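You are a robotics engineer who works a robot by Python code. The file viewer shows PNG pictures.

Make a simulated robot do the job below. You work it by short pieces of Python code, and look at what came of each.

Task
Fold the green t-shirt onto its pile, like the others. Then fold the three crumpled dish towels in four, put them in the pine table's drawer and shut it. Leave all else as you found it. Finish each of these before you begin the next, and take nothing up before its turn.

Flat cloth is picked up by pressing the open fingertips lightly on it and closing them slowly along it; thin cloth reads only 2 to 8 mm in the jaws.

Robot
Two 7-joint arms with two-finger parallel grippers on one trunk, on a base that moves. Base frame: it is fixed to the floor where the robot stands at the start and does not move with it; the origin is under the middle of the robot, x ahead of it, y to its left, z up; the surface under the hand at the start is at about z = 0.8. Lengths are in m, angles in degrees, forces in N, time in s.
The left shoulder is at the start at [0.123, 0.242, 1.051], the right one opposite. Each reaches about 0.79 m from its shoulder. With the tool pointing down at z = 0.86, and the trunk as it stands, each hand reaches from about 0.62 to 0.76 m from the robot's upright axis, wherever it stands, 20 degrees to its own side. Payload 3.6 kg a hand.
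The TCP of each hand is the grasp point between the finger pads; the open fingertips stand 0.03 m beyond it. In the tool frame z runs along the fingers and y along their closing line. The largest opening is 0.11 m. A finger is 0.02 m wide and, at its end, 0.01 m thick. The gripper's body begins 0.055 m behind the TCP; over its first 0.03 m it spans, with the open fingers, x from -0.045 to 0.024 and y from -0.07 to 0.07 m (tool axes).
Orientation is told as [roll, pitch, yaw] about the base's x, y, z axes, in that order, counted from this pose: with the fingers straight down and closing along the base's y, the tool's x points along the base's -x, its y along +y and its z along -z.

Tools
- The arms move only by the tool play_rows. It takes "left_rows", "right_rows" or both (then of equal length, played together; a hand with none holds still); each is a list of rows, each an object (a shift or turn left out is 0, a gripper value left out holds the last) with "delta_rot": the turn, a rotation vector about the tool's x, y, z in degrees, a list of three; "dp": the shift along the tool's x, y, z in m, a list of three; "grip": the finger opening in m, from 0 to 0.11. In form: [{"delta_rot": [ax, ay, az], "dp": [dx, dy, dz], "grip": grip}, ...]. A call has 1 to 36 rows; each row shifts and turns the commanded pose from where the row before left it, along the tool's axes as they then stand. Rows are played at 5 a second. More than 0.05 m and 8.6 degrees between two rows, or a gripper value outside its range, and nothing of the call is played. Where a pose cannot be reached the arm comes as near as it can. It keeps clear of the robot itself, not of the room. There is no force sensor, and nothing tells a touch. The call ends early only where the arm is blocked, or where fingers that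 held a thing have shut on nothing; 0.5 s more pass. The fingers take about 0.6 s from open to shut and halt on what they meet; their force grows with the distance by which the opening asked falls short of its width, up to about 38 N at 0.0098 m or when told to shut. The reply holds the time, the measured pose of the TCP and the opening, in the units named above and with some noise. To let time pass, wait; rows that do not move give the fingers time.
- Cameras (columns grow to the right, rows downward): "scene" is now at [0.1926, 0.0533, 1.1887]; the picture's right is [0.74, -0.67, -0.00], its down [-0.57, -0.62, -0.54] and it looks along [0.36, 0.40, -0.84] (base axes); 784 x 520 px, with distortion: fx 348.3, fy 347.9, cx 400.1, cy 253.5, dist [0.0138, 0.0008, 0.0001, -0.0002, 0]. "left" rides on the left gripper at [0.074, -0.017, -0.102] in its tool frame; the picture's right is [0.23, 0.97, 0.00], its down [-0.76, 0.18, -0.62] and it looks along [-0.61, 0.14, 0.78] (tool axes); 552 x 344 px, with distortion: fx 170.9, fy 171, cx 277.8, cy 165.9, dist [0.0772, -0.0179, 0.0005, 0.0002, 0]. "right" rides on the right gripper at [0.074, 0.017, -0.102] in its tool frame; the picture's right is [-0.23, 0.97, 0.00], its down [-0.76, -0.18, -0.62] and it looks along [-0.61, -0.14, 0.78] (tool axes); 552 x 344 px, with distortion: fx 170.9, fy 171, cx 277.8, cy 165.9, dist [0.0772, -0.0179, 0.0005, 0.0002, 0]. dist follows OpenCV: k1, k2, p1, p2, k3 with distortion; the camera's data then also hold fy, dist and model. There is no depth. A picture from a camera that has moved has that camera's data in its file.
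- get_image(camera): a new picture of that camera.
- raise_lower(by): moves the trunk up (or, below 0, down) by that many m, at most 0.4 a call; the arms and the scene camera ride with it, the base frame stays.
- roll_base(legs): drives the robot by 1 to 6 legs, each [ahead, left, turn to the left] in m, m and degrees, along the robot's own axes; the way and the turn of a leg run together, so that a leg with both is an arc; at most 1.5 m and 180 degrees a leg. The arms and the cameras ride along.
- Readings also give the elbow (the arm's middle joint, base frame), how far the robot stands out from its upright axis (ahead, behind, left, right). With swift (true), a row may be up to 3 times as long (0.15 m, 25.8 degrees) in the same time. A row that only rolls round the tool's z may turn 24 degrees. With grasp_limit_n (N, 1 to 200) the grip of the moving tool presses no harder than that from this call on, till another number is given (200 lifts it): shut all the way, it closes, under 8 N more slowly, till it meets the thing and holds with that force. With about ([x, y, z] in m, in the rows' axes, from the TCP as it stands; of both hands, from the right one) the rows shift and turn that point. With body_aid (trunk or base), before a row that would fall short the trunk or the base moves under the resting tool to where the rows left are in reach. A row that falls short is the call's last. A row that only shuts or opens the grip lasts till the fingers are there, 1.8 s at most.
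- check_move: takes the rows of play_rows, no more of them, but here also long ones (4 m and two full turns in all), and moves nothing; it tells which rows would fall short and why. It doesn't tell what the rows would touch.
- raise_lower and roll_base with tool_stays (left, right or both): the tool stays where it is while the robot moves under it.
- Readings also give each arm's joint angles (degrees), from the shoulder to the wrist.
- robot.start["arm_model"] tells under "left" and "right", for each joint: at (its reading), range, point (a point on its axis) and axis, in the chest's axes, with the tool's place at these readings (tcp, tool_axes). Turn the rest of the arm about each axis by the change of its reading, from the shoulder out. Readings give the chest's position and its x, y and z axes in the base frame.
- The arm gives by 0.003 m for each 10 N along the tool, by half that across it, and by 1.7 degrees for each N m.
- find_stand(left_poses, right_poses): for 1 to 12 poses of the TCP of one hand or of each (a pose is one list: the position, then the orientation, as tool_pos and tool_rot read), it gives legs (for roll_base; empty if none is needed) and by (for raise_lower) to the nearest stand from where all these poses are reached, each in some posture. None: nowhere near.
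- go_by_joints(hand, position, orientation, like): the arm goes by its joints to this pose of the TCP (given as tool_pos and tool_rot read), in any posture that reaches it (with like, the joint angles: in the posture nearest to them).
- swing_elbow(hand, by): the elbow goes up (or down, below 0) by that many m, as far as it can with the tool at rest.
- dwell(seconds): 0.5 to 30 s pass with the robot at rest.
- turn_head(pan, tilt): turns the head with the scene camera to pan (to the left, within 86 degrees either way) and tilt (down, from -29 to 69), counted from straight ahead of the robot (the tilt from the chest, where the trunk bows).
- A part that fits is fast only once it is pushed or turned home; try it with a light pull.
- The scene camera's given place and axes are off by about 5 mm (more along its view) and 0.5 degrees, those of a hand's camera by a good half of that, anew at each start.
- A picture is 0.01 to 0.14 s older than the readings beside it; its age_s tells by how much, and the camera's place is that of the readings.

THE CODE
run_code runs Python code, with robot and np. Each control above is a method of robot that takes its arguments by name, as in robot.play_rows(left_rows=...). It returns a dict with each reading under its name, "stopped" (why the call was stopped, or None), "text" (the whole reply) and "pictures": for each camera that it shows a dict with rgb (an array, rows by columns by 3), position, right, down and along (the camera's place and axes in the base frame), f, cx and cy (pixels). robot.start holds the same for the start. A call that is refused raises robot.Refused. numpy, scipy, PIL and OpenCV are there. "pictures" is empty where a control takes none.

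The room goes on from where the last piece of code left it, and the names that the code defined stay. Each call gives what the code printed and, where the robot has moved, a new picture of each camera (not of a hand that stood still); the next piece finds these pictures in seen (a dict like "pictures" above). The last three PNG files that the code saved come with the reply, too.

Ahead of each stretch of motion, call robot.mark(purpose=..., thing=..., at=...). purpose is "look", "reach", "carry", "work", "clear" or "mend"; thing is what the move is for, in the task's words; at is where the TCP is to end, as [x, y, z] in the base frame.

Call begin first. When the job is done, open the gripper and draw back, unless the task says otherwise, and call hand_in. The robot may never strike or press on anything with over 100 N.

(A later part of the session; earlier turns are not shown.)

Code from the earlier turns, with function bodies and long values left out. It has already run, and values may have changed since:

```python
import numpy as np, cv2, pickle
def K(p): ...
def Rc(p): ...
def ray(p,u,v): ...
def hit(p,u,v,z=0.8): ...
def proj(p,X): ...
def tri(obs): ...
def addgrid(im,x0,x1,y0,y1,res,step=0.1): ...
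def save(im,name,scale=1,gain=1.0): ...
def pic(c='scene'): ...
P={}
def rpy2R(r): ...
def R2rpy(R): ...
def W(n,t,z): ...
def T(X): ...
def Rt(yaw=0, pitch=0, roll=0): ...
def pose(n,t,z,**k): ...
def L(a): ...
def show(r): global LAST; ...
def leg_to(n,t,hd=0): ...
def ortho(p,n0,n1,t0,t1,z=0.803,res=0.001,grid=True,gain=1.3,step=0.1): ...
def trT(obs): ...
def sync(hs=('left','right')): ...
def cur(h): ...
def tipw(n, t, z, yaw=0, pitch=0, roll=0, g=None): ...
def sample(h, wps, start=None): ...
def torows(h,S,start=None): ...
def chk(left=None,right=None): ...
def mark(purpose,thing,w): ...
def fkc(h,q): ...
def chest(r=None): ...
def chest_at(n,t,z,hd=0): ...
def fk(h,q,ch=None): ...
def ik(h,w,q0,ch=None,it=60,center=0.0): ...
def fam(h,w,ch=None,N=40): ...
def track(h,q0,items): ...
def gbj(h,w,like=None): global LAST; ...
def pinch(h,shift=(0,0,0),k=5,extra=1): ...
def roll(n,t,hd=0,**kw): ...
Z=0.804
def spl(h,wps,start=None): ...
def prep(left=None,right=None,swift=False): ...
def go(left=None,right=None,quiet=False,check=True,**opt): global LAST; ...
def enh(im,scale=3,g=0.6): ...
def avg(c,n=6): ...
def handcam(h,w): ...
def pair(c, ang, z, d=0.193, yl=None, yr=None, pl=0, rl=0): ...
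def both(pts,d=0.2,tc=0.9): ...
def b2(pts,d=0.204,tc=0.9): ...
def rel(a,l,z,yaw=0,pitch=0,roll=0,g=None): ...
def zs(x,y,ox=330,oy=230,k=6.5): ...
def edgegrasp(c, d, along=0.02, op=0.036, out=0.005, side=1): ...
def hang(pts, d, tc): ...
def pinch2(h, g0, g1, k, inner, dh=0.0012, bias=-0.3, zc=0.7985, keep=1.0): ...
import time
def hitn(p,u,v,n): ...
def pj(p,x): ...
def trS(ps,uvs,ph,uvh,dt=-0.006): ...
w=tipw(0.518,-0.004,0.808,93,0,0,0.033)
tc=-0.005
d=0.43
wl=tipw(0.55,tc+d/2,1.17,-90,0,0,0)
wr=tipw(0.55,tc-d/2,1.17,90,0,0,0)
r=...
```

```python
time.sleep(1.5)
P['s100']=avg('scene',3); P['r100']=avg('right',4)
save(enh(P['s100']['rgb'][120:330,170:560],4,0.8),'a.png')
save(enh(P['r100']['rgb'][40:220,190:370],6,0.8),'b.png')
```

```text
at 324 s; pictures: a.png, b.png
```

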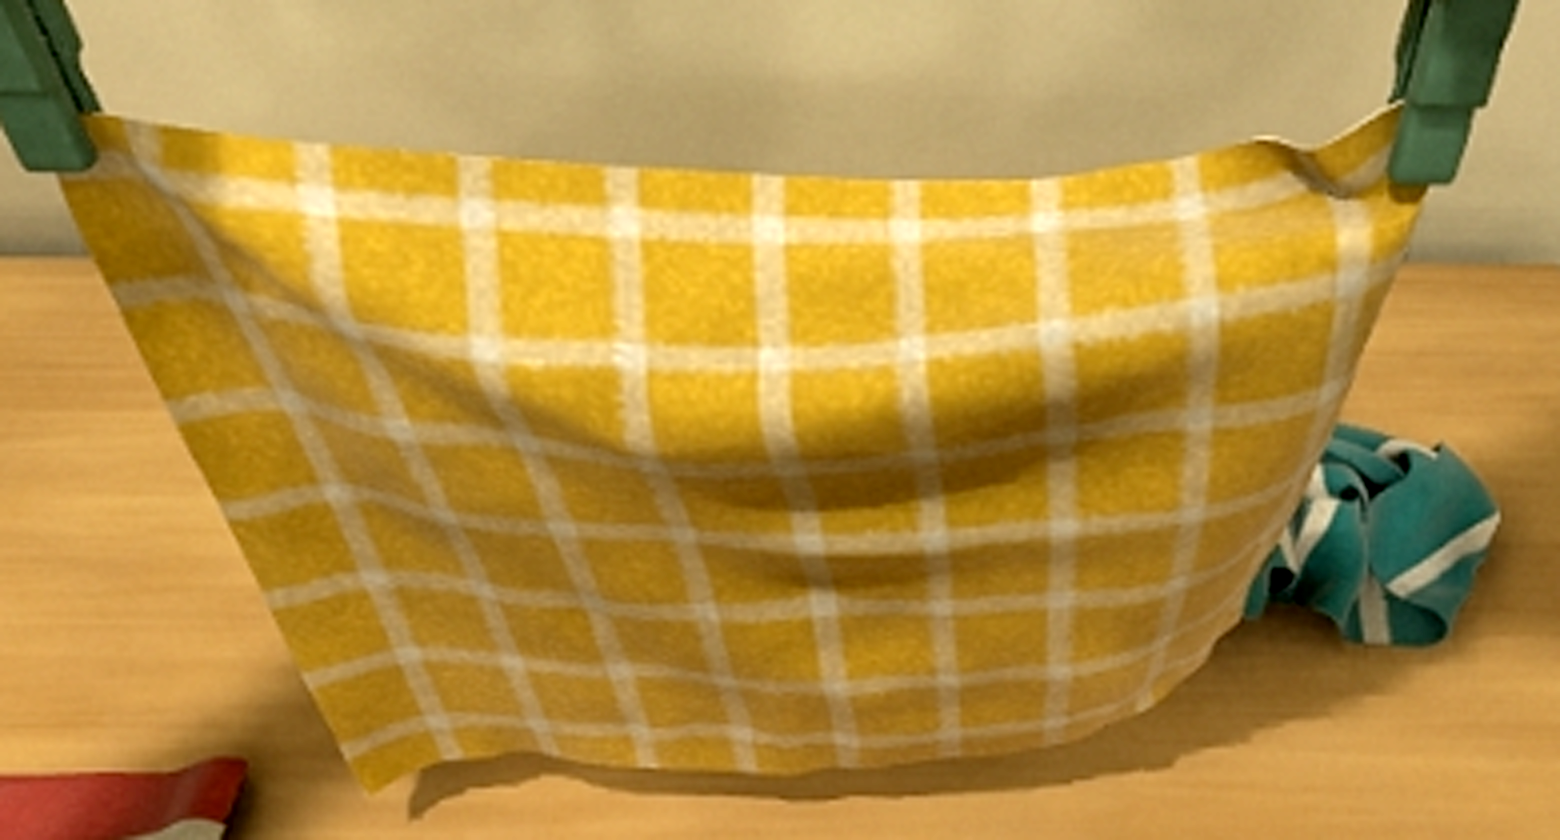

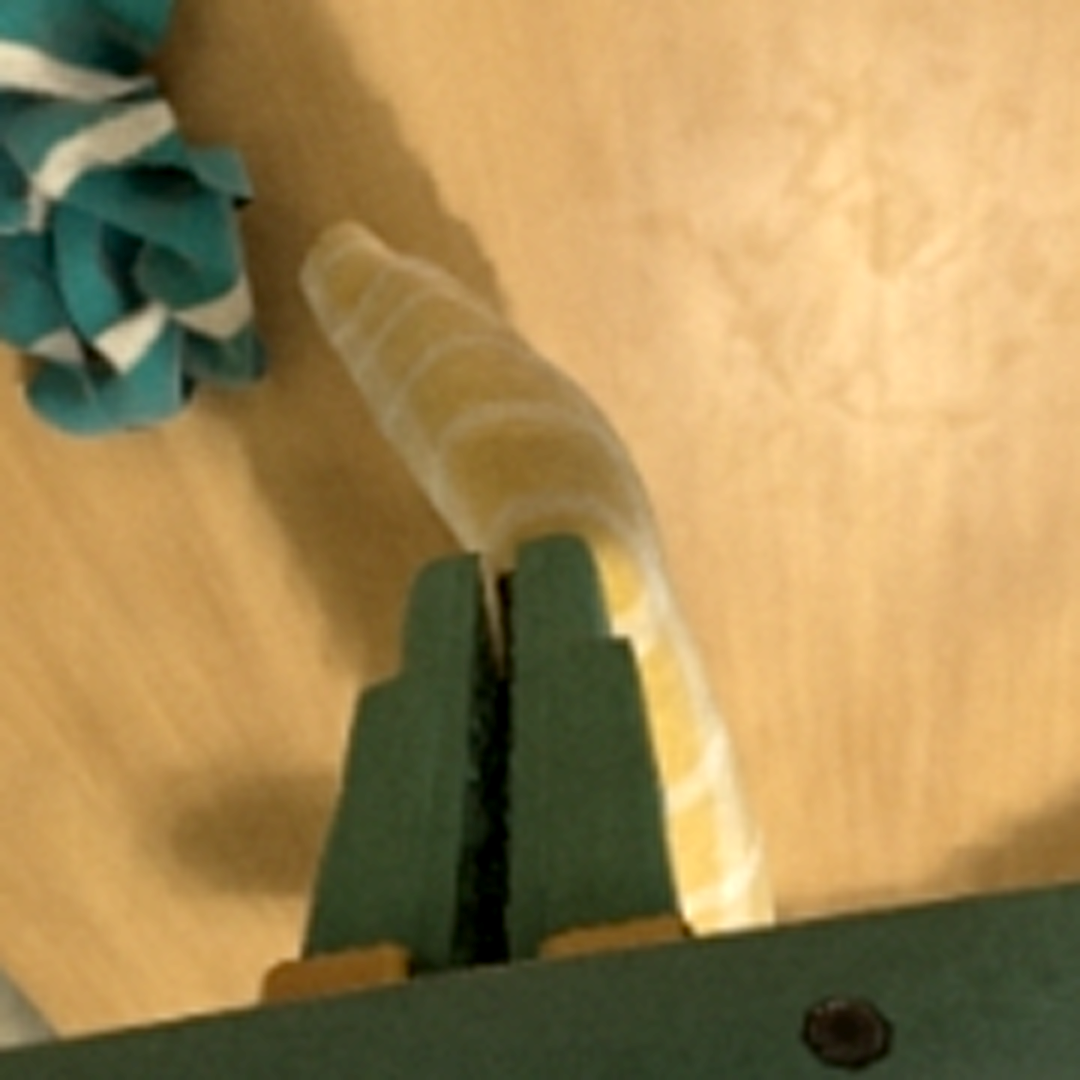

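```python
tc=0.0; d=0.449
pts=[(4,.56,.36,10),(2,.563,.332,12),(3,.49,.288,12),(3,.40,.225,8),(4,.312,.158,0)]
Lw,Rw=hang(pts,d,tc)
for i,yy in enumerate([72,72,76,84,90]):
    p=pts[i]; Rw[i]=(p[0],tipw(p[1],tc-d/2,Z+p[2],yy,0,-p[3]))
mark('mend','yellow dish towel',Rw[-1][1])
r=go(left=Lw,right=Rw)
P['s101']=avg('scene',3); P['l101']=avg('left',3); P['r101']=avg('right',3)
save(enh(P['s101']['rgb'][270:500,130:630],3,0.8),'a.png')
save(ortho(P['s101'],0.28,0.64,-0.32,0.32,0.804,0.0005,step=0.05,gain=1.4),'b.png')
```

```text
left ntz [0.3115 0.2261 0.9915] ypr [-89.9   0.1   0.2] open 0.0019 q [80.7, 73.1, -90.1, 138.5, 107.4, -100.8, 7.5] elb [0.1696 0.4767 1.2189]
right ntz [ 0.311  -0.2231  0.9919] ypr [90.2 -0.1  0. ] open 0.0032 q [72.2, 47.6, -80.7, 136.8, 113.0, -117.8, 36.5] elb [ 0.267  -0.5081  1.162 ]
t 328.3 base nt [-0.0037 -0.0535] hd -0.0 chest [ 0.034  -0.0553  1.2509] bow 5.5 travel [-0.364, 0.399] out [0.37, 0.32, 0.6, 0.52] stopped None
left 17 rows, meas-cmd [-0.5  1.6 -0.5]
right 17 rows, meas-cmd [-1.   1.4 -0.1]
at 329 s; pictures: scene, right, left, a.png, b.png
```

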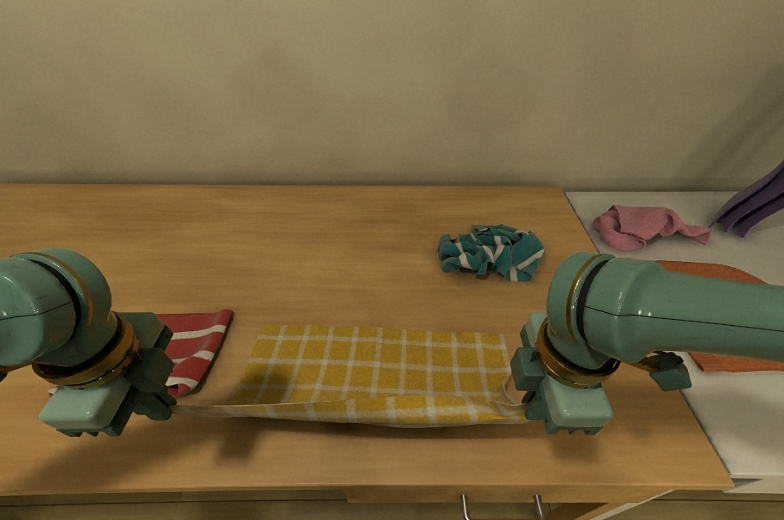

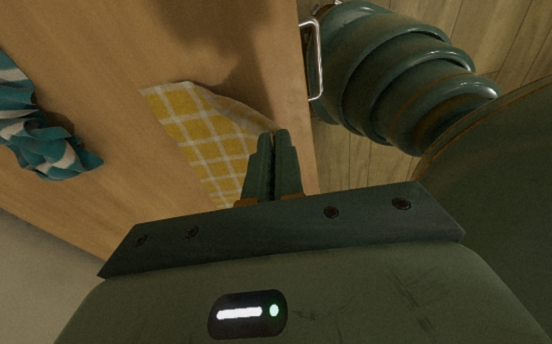

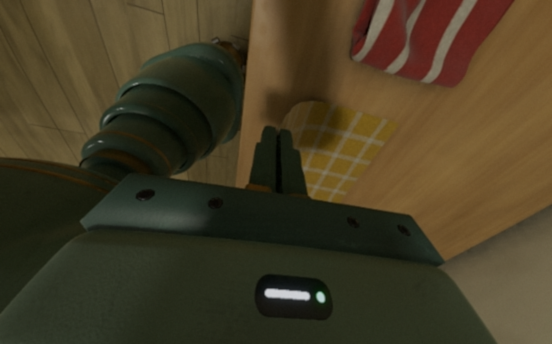

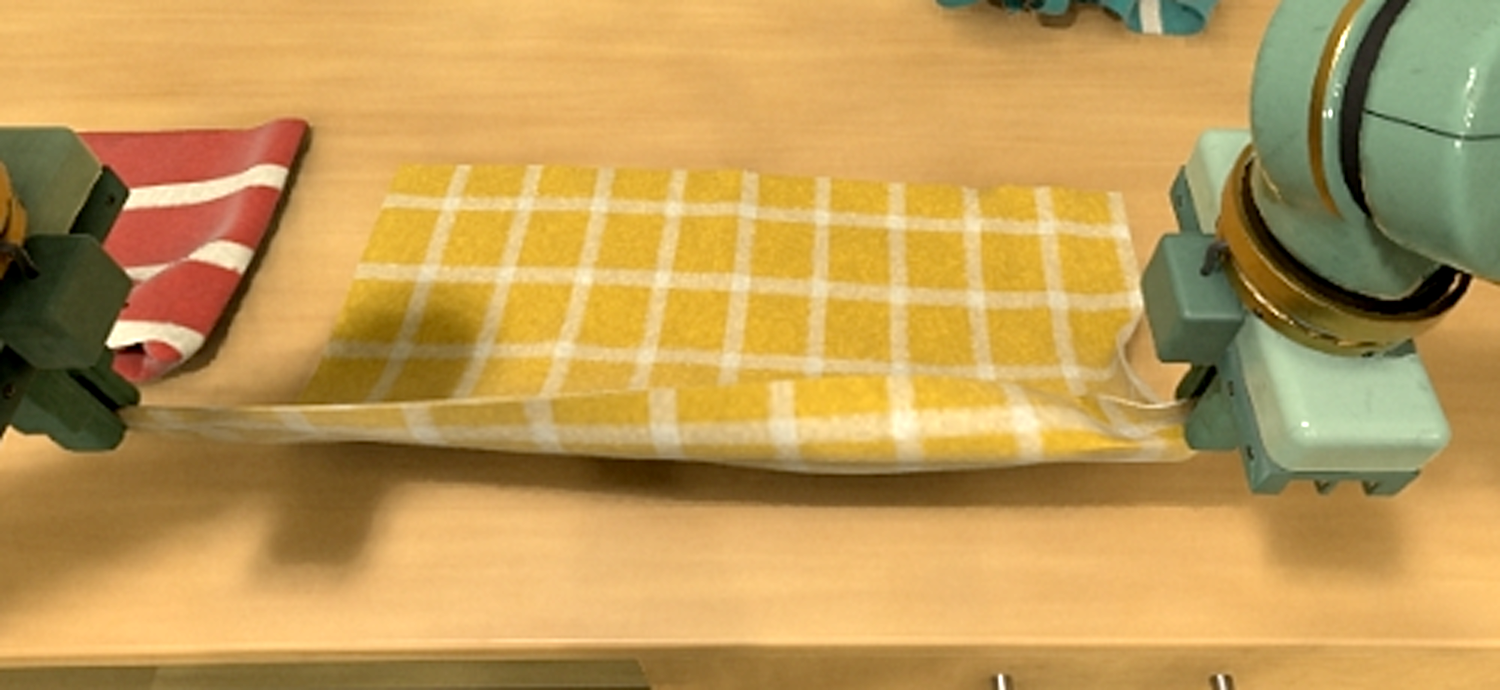

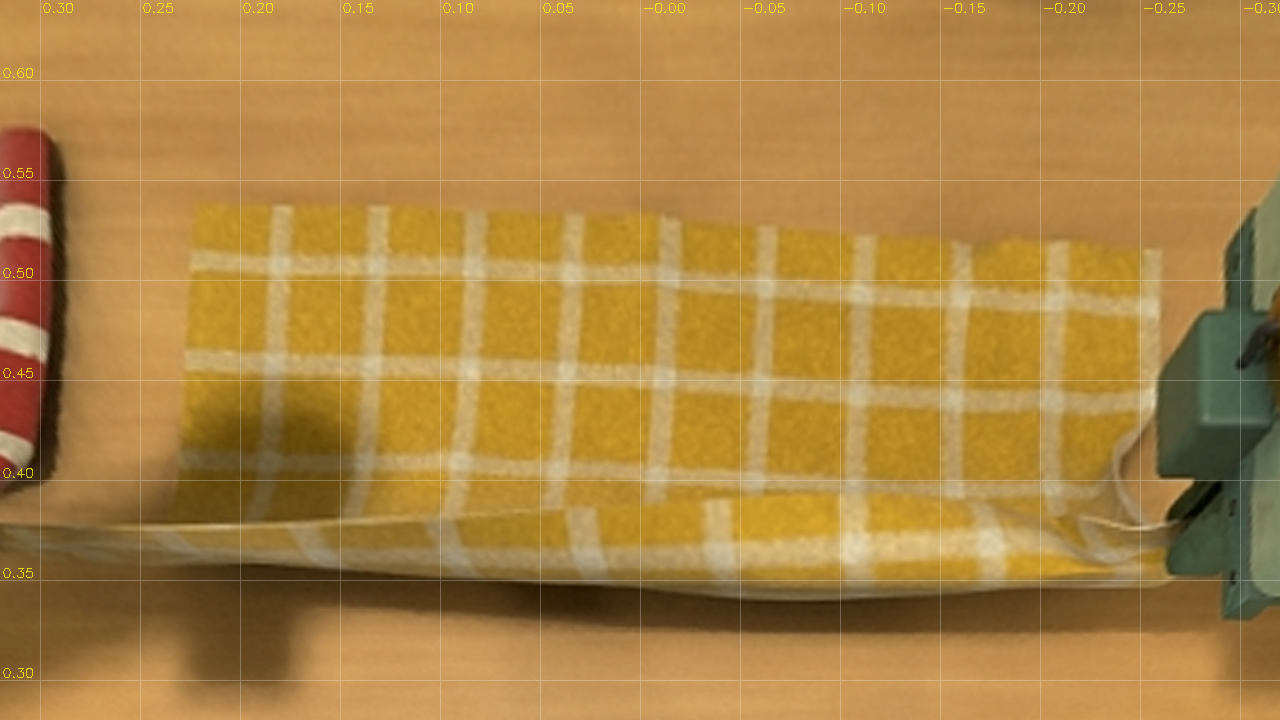

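```python
print(T(hit(P['r101'],140,91,0.804)),T(hit(P['l101'],398,123,0.804)))
wl=tipw(0.345,0.198,Z+0.15,-92,0,-5); wr=tipw(0.322,-0.255,Z+0.15,80,0,5)
mark('work','yellow dish towel',wr)
r=go(left=[(3,wl)],right=[(3,wr)])
P['s102']=avg('scene',3); P['r102']=avg('right',3)
save(enh(P['s102']['rgb'][270:500,130:630],3,0.8),'a.png')
save(enh(P['r102']['rgb'][40:240,100:370],5,0.8),'b.png')
```

```text
[ 0.5214 -0.2655  0.804 ] [0.5309 0.2165 0.804 ]
left ntz [0.3474 0.1992 0.9838] ypr [-91.9  -0.   -5.1] open 0.0019 q [82.2, 62.2, -90.5, 127.4, 114.9, -104.3, 6.5] elb [0.2209 0.4485 1.21  ]
right ntz [ 0.3245 -0.2543  0.9838] ypr [80.2  0.1  5.1] open 0.0032 q [70.8, 53.4, -78.8, 131.7, 115.8, -114.0, 34.0] elb [ 0.2443 -0.5312  1.167 ]
t 329.8 base nt [-0.0037 -0.0534] hd -0.0 chest [ 0.0344 -0.0554  1.2508] bow 5.5 travel [-0.364, 0.399] out [0.42, 0.32, 0.57, 0.54] stopped None
left 3 rows, meas-cmd [-0.2  1.3 -0.1]
right 3 rows, meas-cmd [-0.1  1.1 -0.1]
at 330 s; pictures: scene, right, left, a.png, b.png
```

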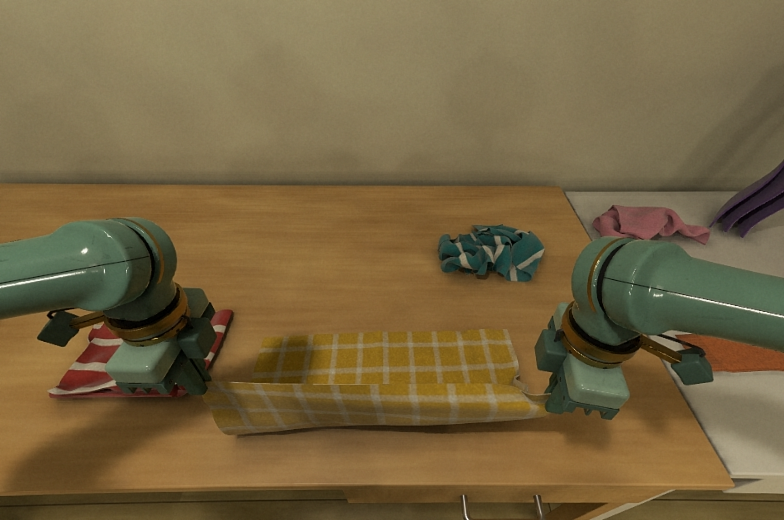

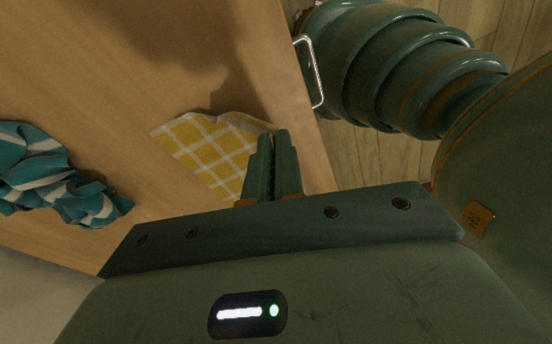

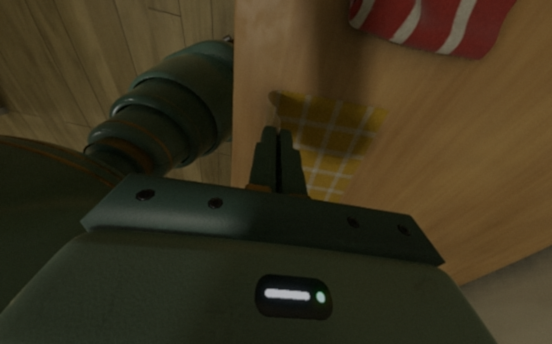

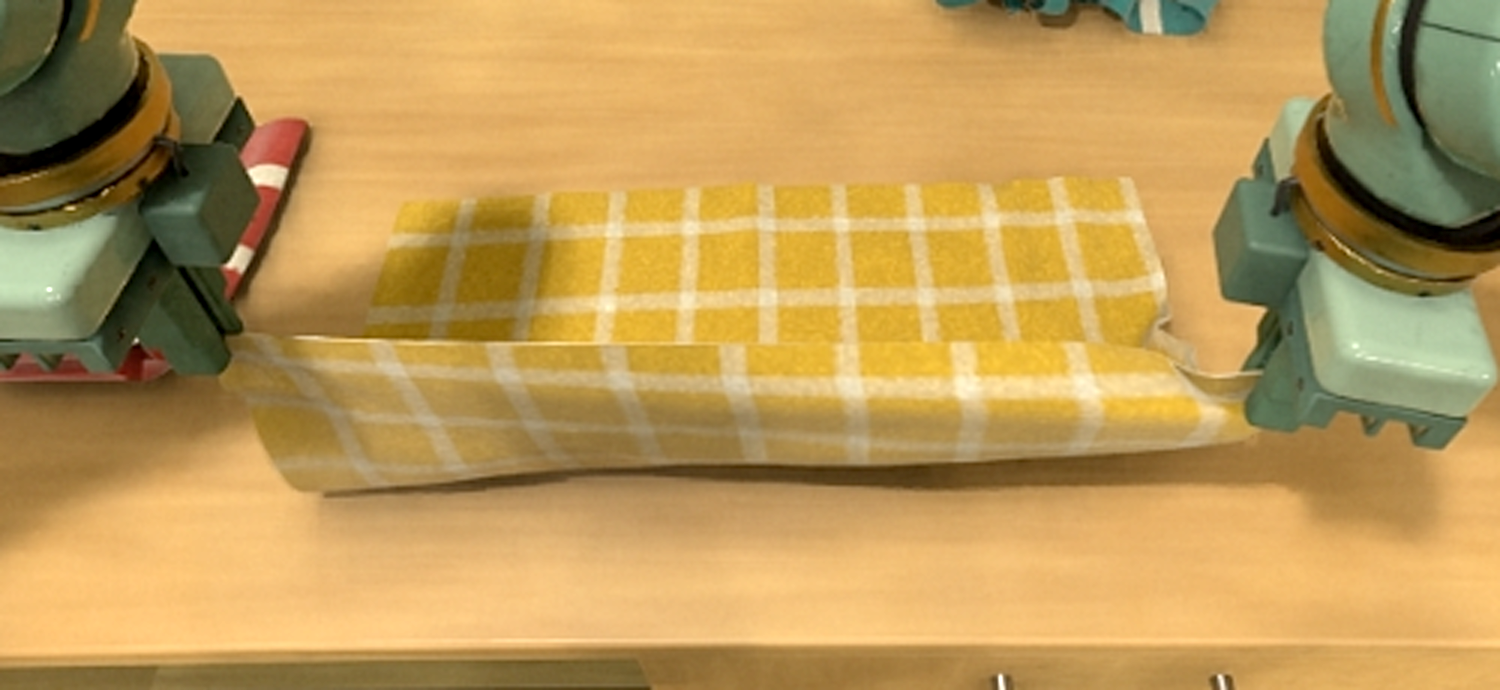

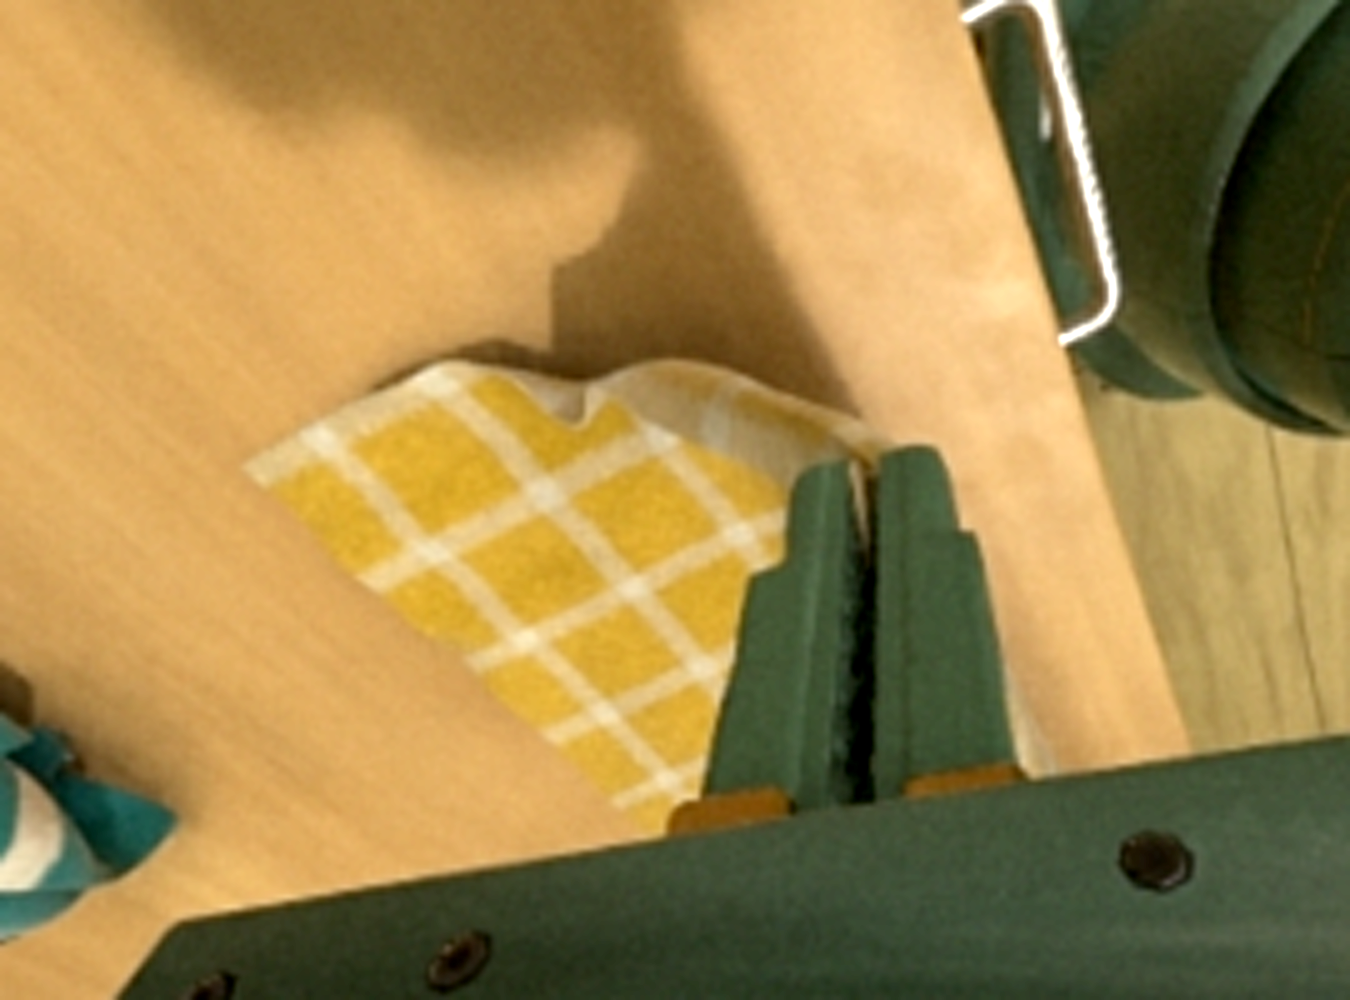

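```python
P['l102']=avg('left',3)
cr=T(hit(P['r102'],100+243/5,40+468/5,0.804)); cl=T(hit(P['l102'],387,109,0.804)); print(cr,cl)
print(T(hit(P['s102'],130+402/3,270+202/3,0.804)),T(hit(P['s102'],130+1132/3,270+177/3,0.804)))
save(enh(P['l102']['rgb'][60:220,240:440],5,0.6),'b.png')
```

```text
[ 0.5325 -0.2757  0.804 ] [0.5017 0.2072 0.804 ]
[0.5079 0.2117 0.804 ] [ 0.5261 -0.2711  0.804 ]
at 330 s; pictures: b.png
```

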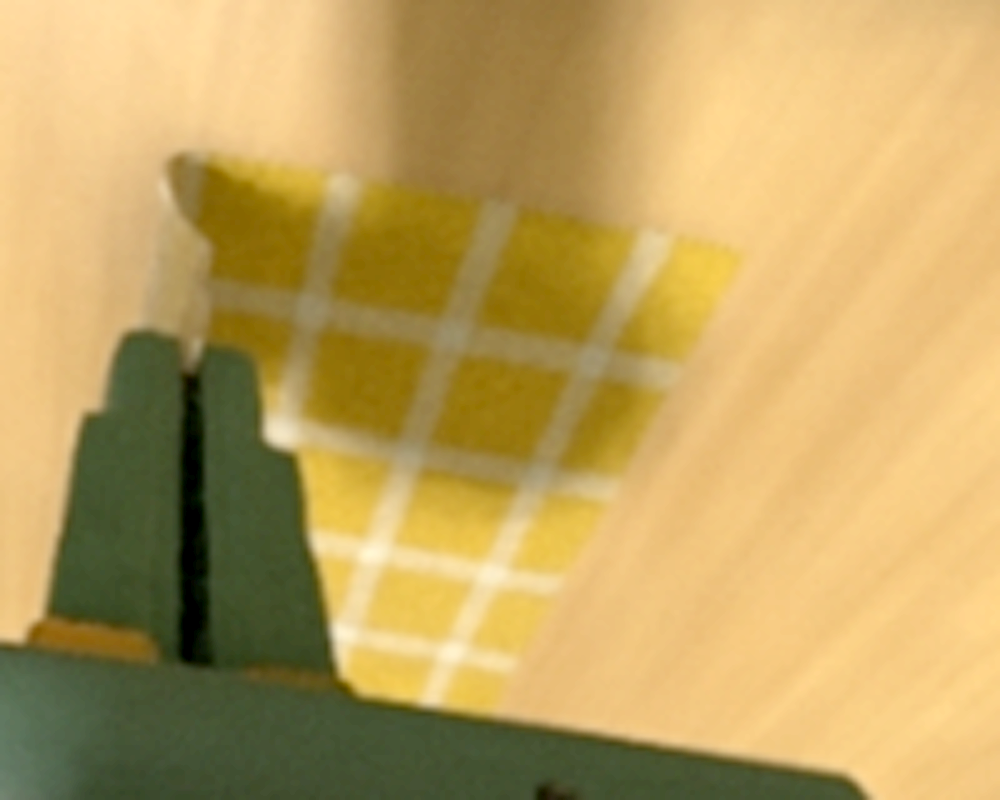

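```python
def hang2(pts,l,rr,yaw=0):
    # pts: (rows, n offset from the target, height, lean, grip)
    Lw=[(p[0],tipw(l[0]+p[1],l[1],Z+p[2],-90+yaw,0,p[3],p[4] if len(p)>4 else None)) for p in pts]
    Rw=[(p[0],tipw(rr[0]+p[1],rr[1],Z+p[2],90+yaw,0,-p[3],p[4] if len(p)>4 else None)) for p in pts]
    return Lw,Rw
tl,tr_=(0.479,0.192),(0.503,-0.261)
Lw,Rw=hang2([(3,-0.105,.115,-11),(3,-0.05,.06,-18),(4,0,.014,-17)],tl,tr_,3)
mark('work','yellow dish towel',Rw[-1][1])
r=go(left=Lw,right=Rw)
P['s103']=avg('scene',3); P['l103']=avg('left',3); P['r103']=avg('right',3)
save(enh(P['s103']['rgb'][270:460,190:610],3,0.8),'a.png')
save(ortho(P['s103'],0.28,0.60,-0.34,0.30,0.806,0.0005,step=0.05,gain=1.4),'b.png')
```

```text
left ntz [0.4878 0.194  0.8459] ypr [-87.   -0.  -16.9] open 0.0019 q [70.4, 32.6, -88.5, 65.4, 117.0, -101.0, -22.8] elb [0.3076 0.3295 1.132 ]
right ntz [ 0.5109 -0.2589  0.8463] ypr [92.8 -0.2 17.1] open 0.0032 q [65.1, 20.7, -73.7, 54.3, 109.4, -113.0, -24.2] elb [ 0.317  -0.3816  1.104 ]
t 332.9 base nt [-0.0037 -0.0535] hd -0.0 chest [ 0.034  -0.0552  1.2509] bow 5.5 travel [-0.364, 0.399] out [0.63, 0.32, 0.45, 0.4] stopped None
left 10 rows, meas-cmd [ 0.1  1.6 -0.8]
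right 10 rows, meas-cmd [-0.8  1.6 -0.4]
at 333 s; pictures: scene, right, left, a.png, b.png
```

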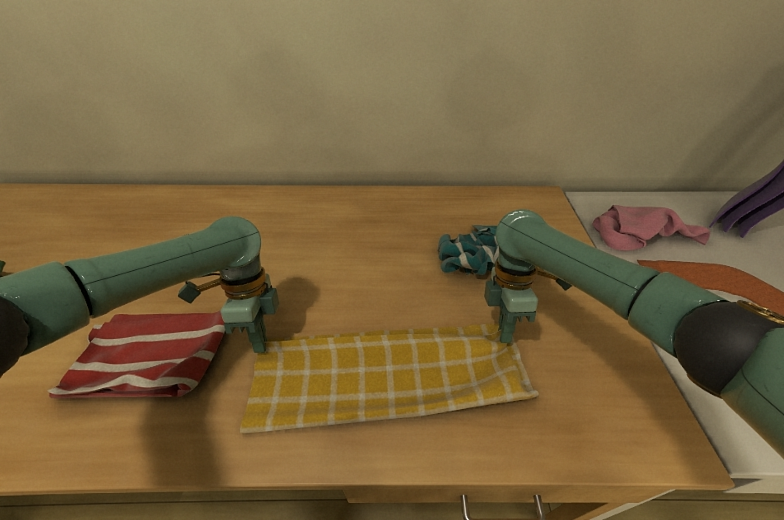

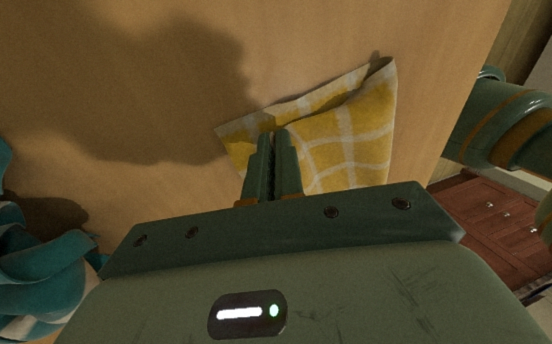

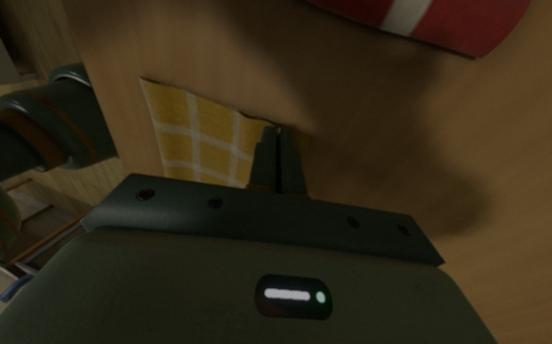

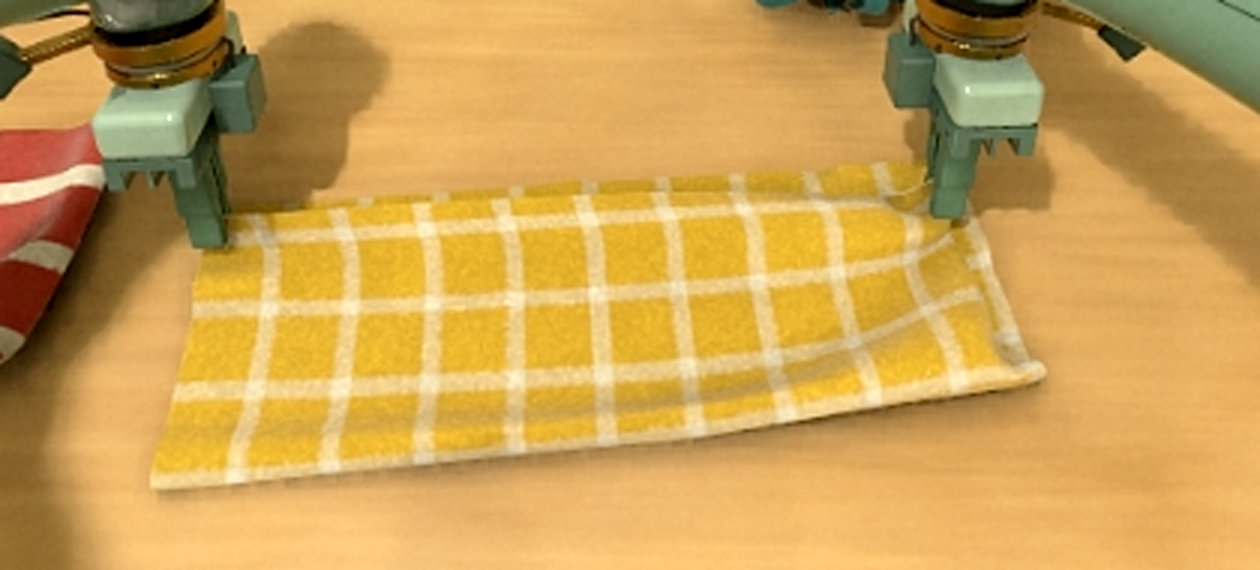

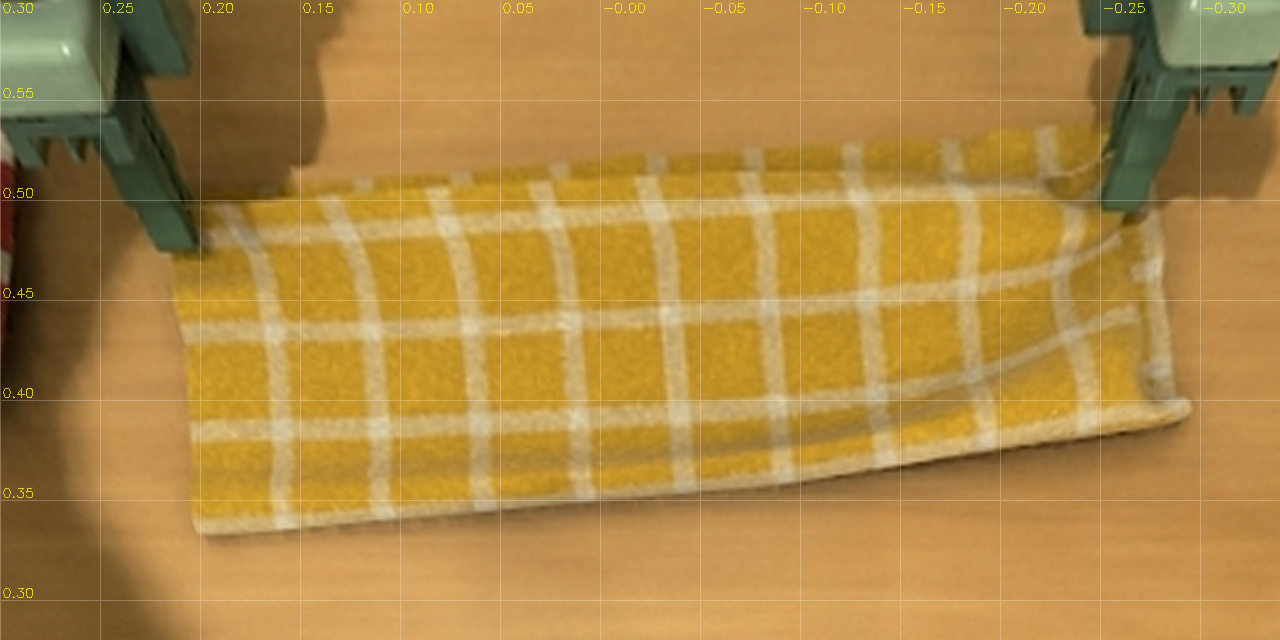

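```python
Lw,_=hang2([(3,0.008,.015,-8,.026),(3,0.038,.012,4,.026),(3,0.036,.07,6,.036)],tl,tr_,3)
_,Rw=hang2([(3,-0.004,.032,-10,.03),(3,0.026,.022,2,.03),(3,0.03,.07,6,.036)],tl,(0.503,-0.266),3)
mark('clear','yellow dish towel',Rw[-1][1])
r=go(left=Lw,right=Rw)
P['s104']=avg('scene',3); P['l104']=avg('left',3); P['r104']=avg('right',3)
save(enh(P['r104']['rgb'][20:220,220:520],4,0.8),'a.png')
save(ortho(P['s104'],0.28,0.60,-0.34,0.30,0.806,0.0005,step=0.05,gain=1.4),'b.png')
```

```text
left ntz [0.5118 0.1935 0.9035] ypr [-86.9  -0.    6. ] open 0.036 q [74.3, 43.9, -87.7, 90.4, 95.4, -88.1, -11.9] elb [0.2828 0.3812 1.1609]
right ntz [ 0.5293 -0.2651  0.9033] ypr [92.9 -0.2 -6.1] open 0.0359 q [63.0, 34.5, -68.8, 84.8, 91.0, -101.9, -15.6] elb [ 0.2881 -0.4516  1.1112]
t 335.2 base nt [-0.0037 -0.0535] hd -0.0 chest [ 0.0342 -0.0553  1.2505] bow 5.5 travel [-0.364, 0.399] out [0.58, 0.32, 0.51, 0.47] stopped None
left 9 rows, meas-cmd [-0.1  1.6 -0.3]
right 9 rows, meas-cmd [-0.5  1.1 -0.5]
at 335 s; pictures: scene, right, left, a.png, b.png
```

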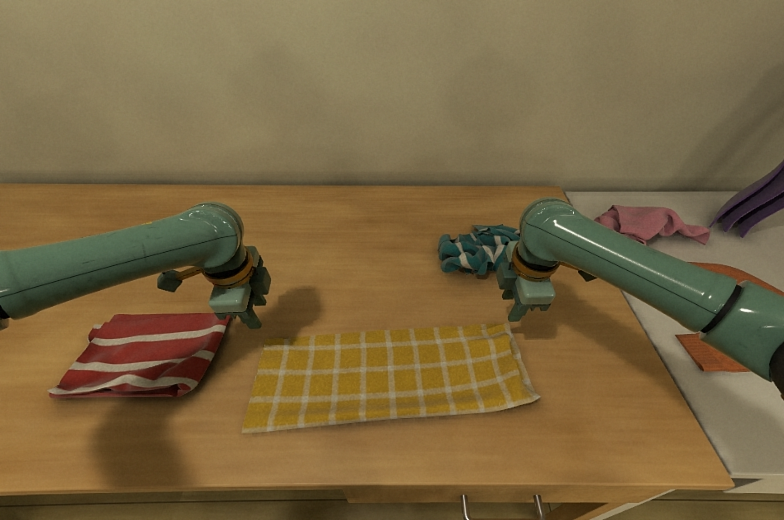

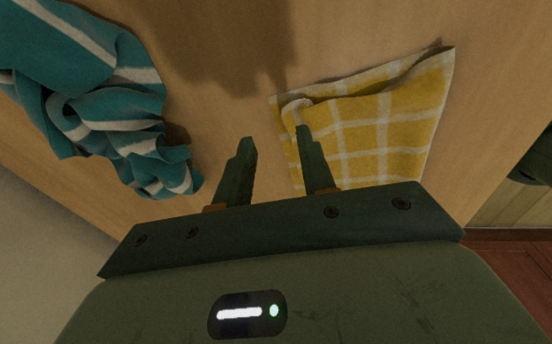

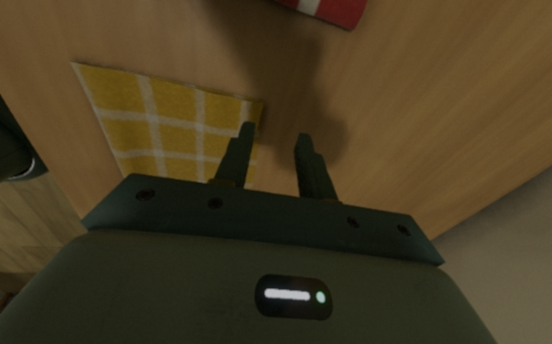

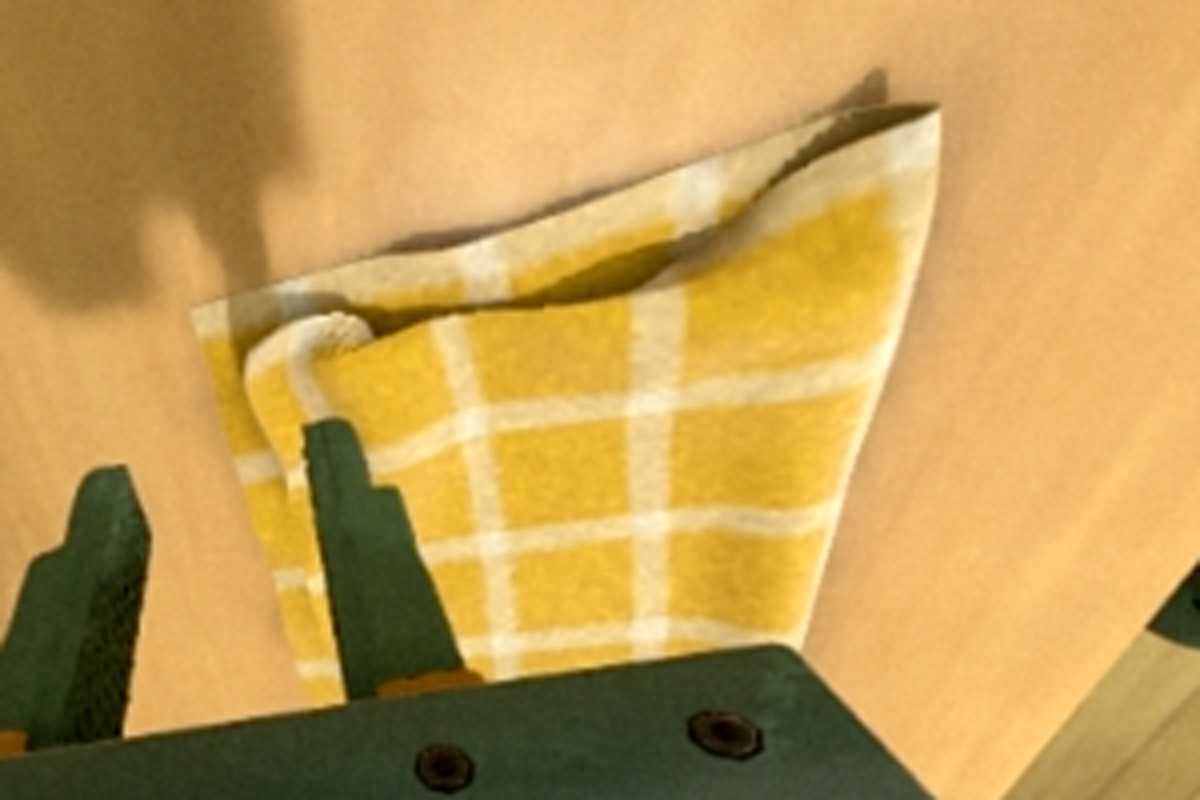

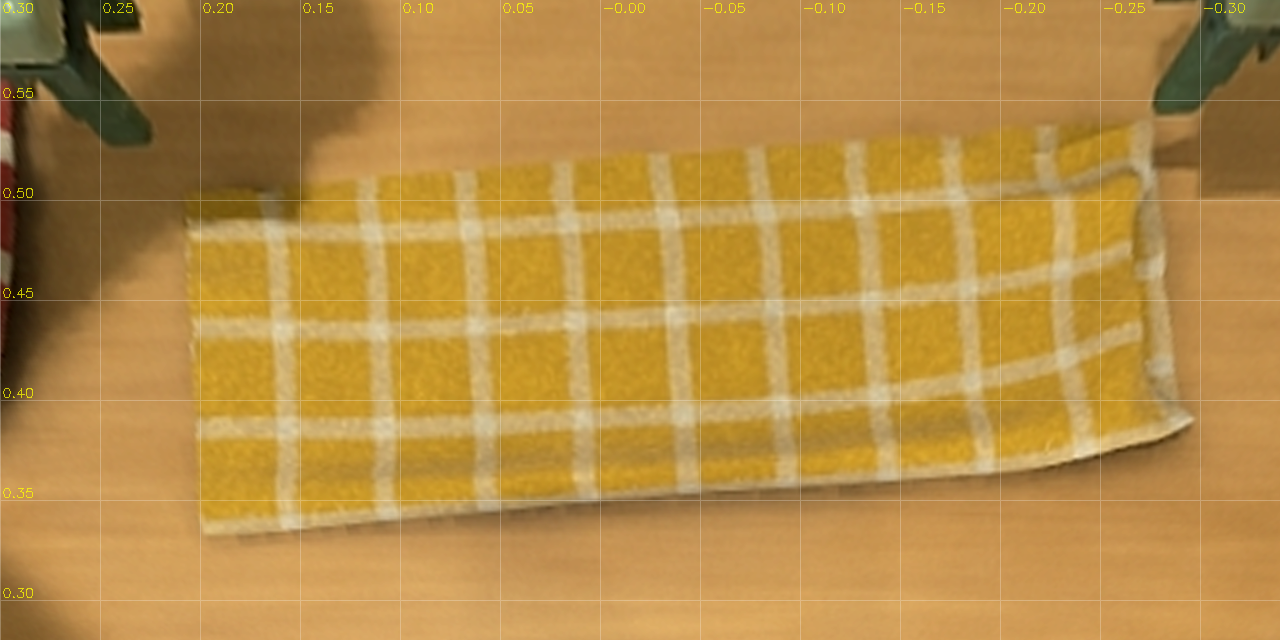

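```python
mark('reach','yellow dish towel',tipw(0.471,-0.265,0.86))
r=go(left=[(4,tipw(0.495,0.12,0.93,-55,0,0,0.04)),(8,tipw(0.468,-0.115,0.885,4,0,0,0.052))],
     right=[(4,tipw(0.50,-0.30,0.96,80,0,0,0.036)),(8,tipw(0.43,-0.39,1.02,50,0,0,0.036))])
r=roll(0.0,-0.205)
P['s105']=avg('scene',3); P['l105']=avg('left',4)
save(enh(P['l105']['rgb'][0:240,120:440],4,0.9),'a.png')
save(ortho(P['l105'],0.35,0.57,-0.36,-0.14,0.805,0.00025,step=0.02,gain=1.6),'b.png')
```

```text
left ntz [ 0.4672 -0.1131  0.9151] ypr [ 4.   0.1 -0.2] open 0.0508 q [83.6, -2.4, -101.1, 68.3, 109.2, -90.3, 103.5] elb [0.3569 0.1446 1.179 ]
right ntz [ 0.4301 -0.3885  1.0504] ypr [49.8 -0.1 -0.2] open 0.0359 q [80.4, 65.4, -73.0, 111.3, 124.5, -117.3, 34.2] elb [ 0.2046 -0.5691  1.2172]
t 338.4 base nt [-0.0037 -0.0534] hd -0.0 chest [ 0.0345 -0.055   1.2505] bow 5.6 travel [-0.364, 0.399] out [0.52, 0.32, 0.3, 0.58] stopped None
left 13 rows, meas-cmd [-0.8  1.9  0.1]
right 13 rows, meas-cmd [0.1 1.5 0.4]
left ntz [ 0.4714 -0.2653  0.915 ] ypr [ 3.9  0.1 -0.2] open 0.0508 q [83.6, -2.3, -101.0, 68.2, 109.1, -90.3, 103.3] elb [ 0.3596 -0.0061  1.179 ]
right ntz [ 0.434  -0.5407  1.05  ] ypr [50.  -0.1 -0.1] open 0.0359 q [80.4, 65.4, -73.0, 111.3, 124.5, -117.3, 34.1] elb [ 0.2087 -0.7202  1.2168]
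t 340.3 base nt [ 0.0041 -0.2085] hd -0.0 chest [ 0.0379 -0.2077  1.2507] bow 5.6 travel [-0.364, 0.399] out [0.52, 0.32, 0.3, 0.59] stopped None
at 340 s; pictures: scene, right, left, a.png, b.png
```

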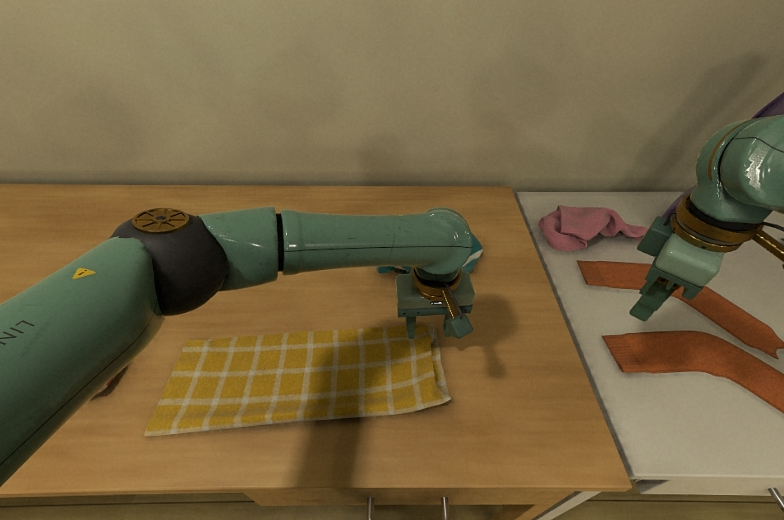

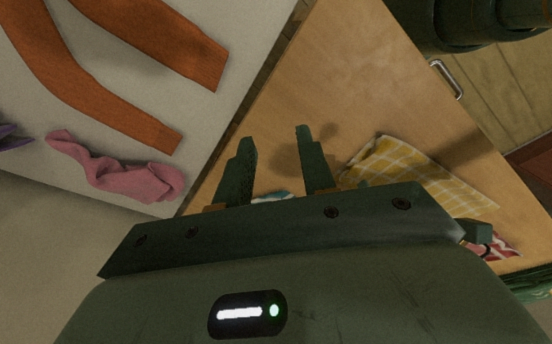

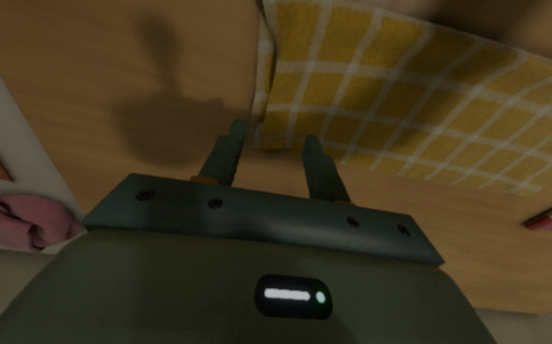

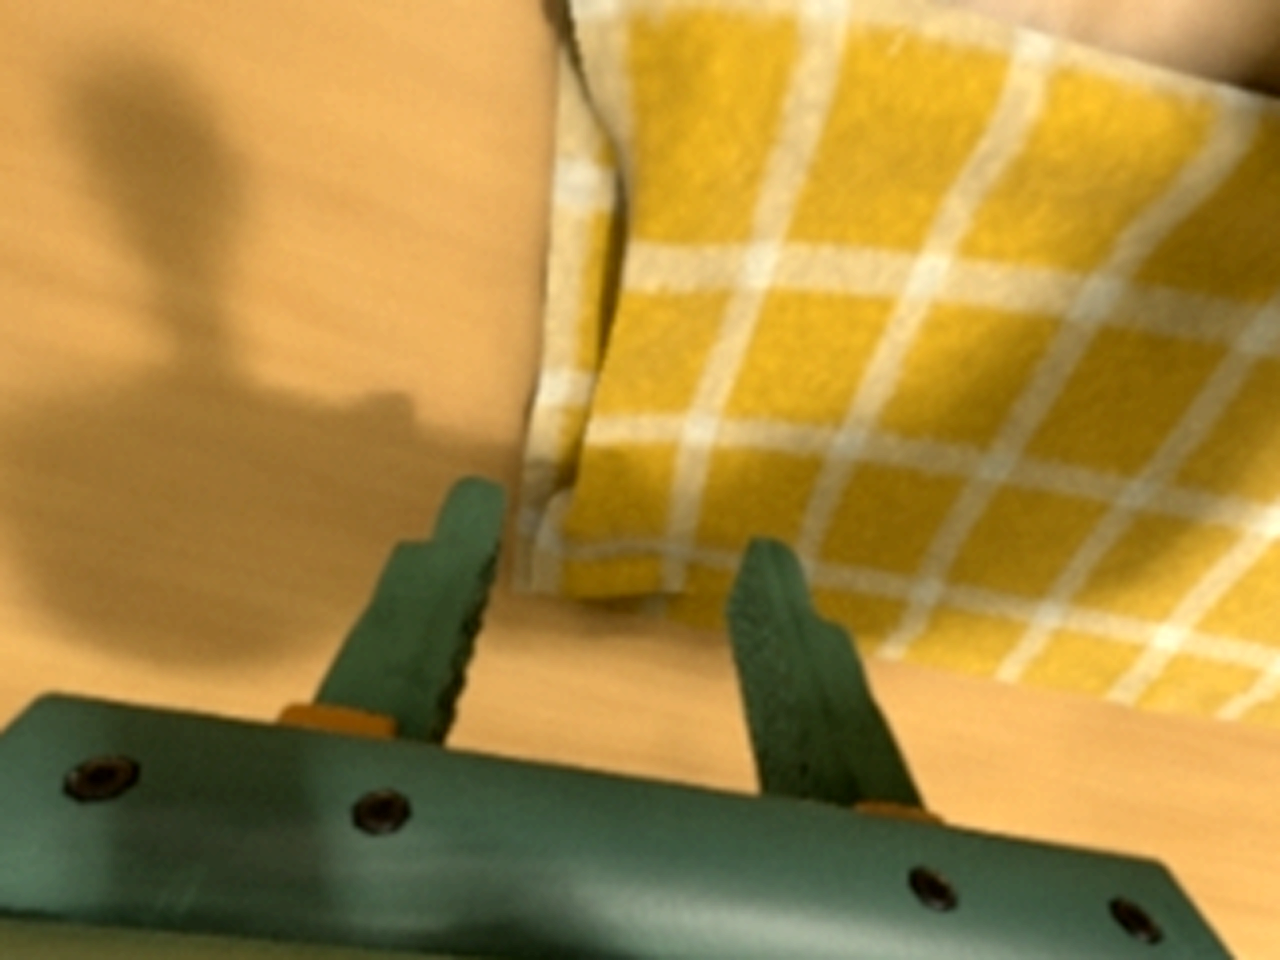

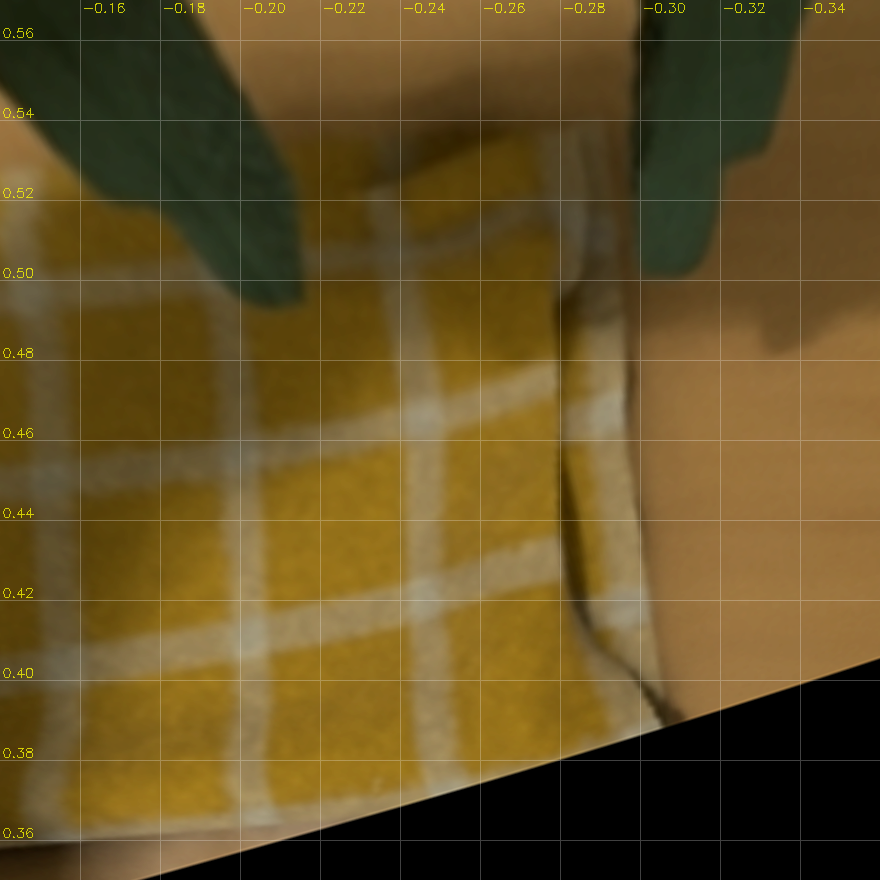

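```python
op=0.0508; tg=-0.301+op/2
rl=np.degrees(np.arctan(0.0015/(op+0.01)))-0.3
w=tipw(0.473,tg,0.798,4,0,rl,op)
mark('reach','yellow dish towel',w)
r=go(left=[(3,tipw(0.473,tg,0.818,4,0,rl,op)),(2,w)],quiet=True)
P['l106']=avg('left',2)
S=pinch2('left',op,0.0,7,+1,dh=0.0015,zc=0.7973)
S=np.vstack([S,S[-1:]])
r=go(left=S,quiet=True); print(r['left_opening'], T(r['left_tool_pos']))
c=cur('left')
if r['left_opening']>0.001:
    w=tipw(c[0],c[1]+0.008,Z+0.05,4,0,-3,0)
    mark('work','yellow dish towel',w)
    r=go(left=[(3,w)])
P['l107']=avg('left',3); P['s107']=avg('scene',3)
save(enh(P['l106']['rgb'][0:240,120:440],3,0.9),'a.png')
save(enh(P['l107']['rgb'][0:240,120:440],3,0.9),'b.png')
save(enh(P['s107']['rgb'][300:440,330:520],6,0.9),'c.png')
```

```text
0.0036 [ 0.4709 -0.2533  0.8322]
left ntz [ 0.471  -0.2423  0.8838] ypr [ 4.2 -0.  -3.2] open 0.0036 q [79.9, 2.7, -101.3, 71.4, 103.6, -84.0, 100.1] elb [0.3573 0.0213 1.1589]
right ntz [ 0.4338 -0.5396  1.0506] ypr [50.  -0.1 -0.1] open 0.0359 q [80.4, 65.4, -73.0, 111.3, 124.6, -117.3, 34.1] elb [ 0.2087 -0.7202  1.2168]
t 345.1 base nt [ 0.004 -0.208] hd 0.1 chest [ 0.0375 -0.2063  1.2507] bow 5.5 travel [-0.364, 0.399] out [0.52, 0.32, 0.3, 0.58] stopped None
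left 3 rows, meas-cmd [-0.2  0.8 -0.2]
at 345 s; pictures: scene, left, a.png, b.png, c.png
```

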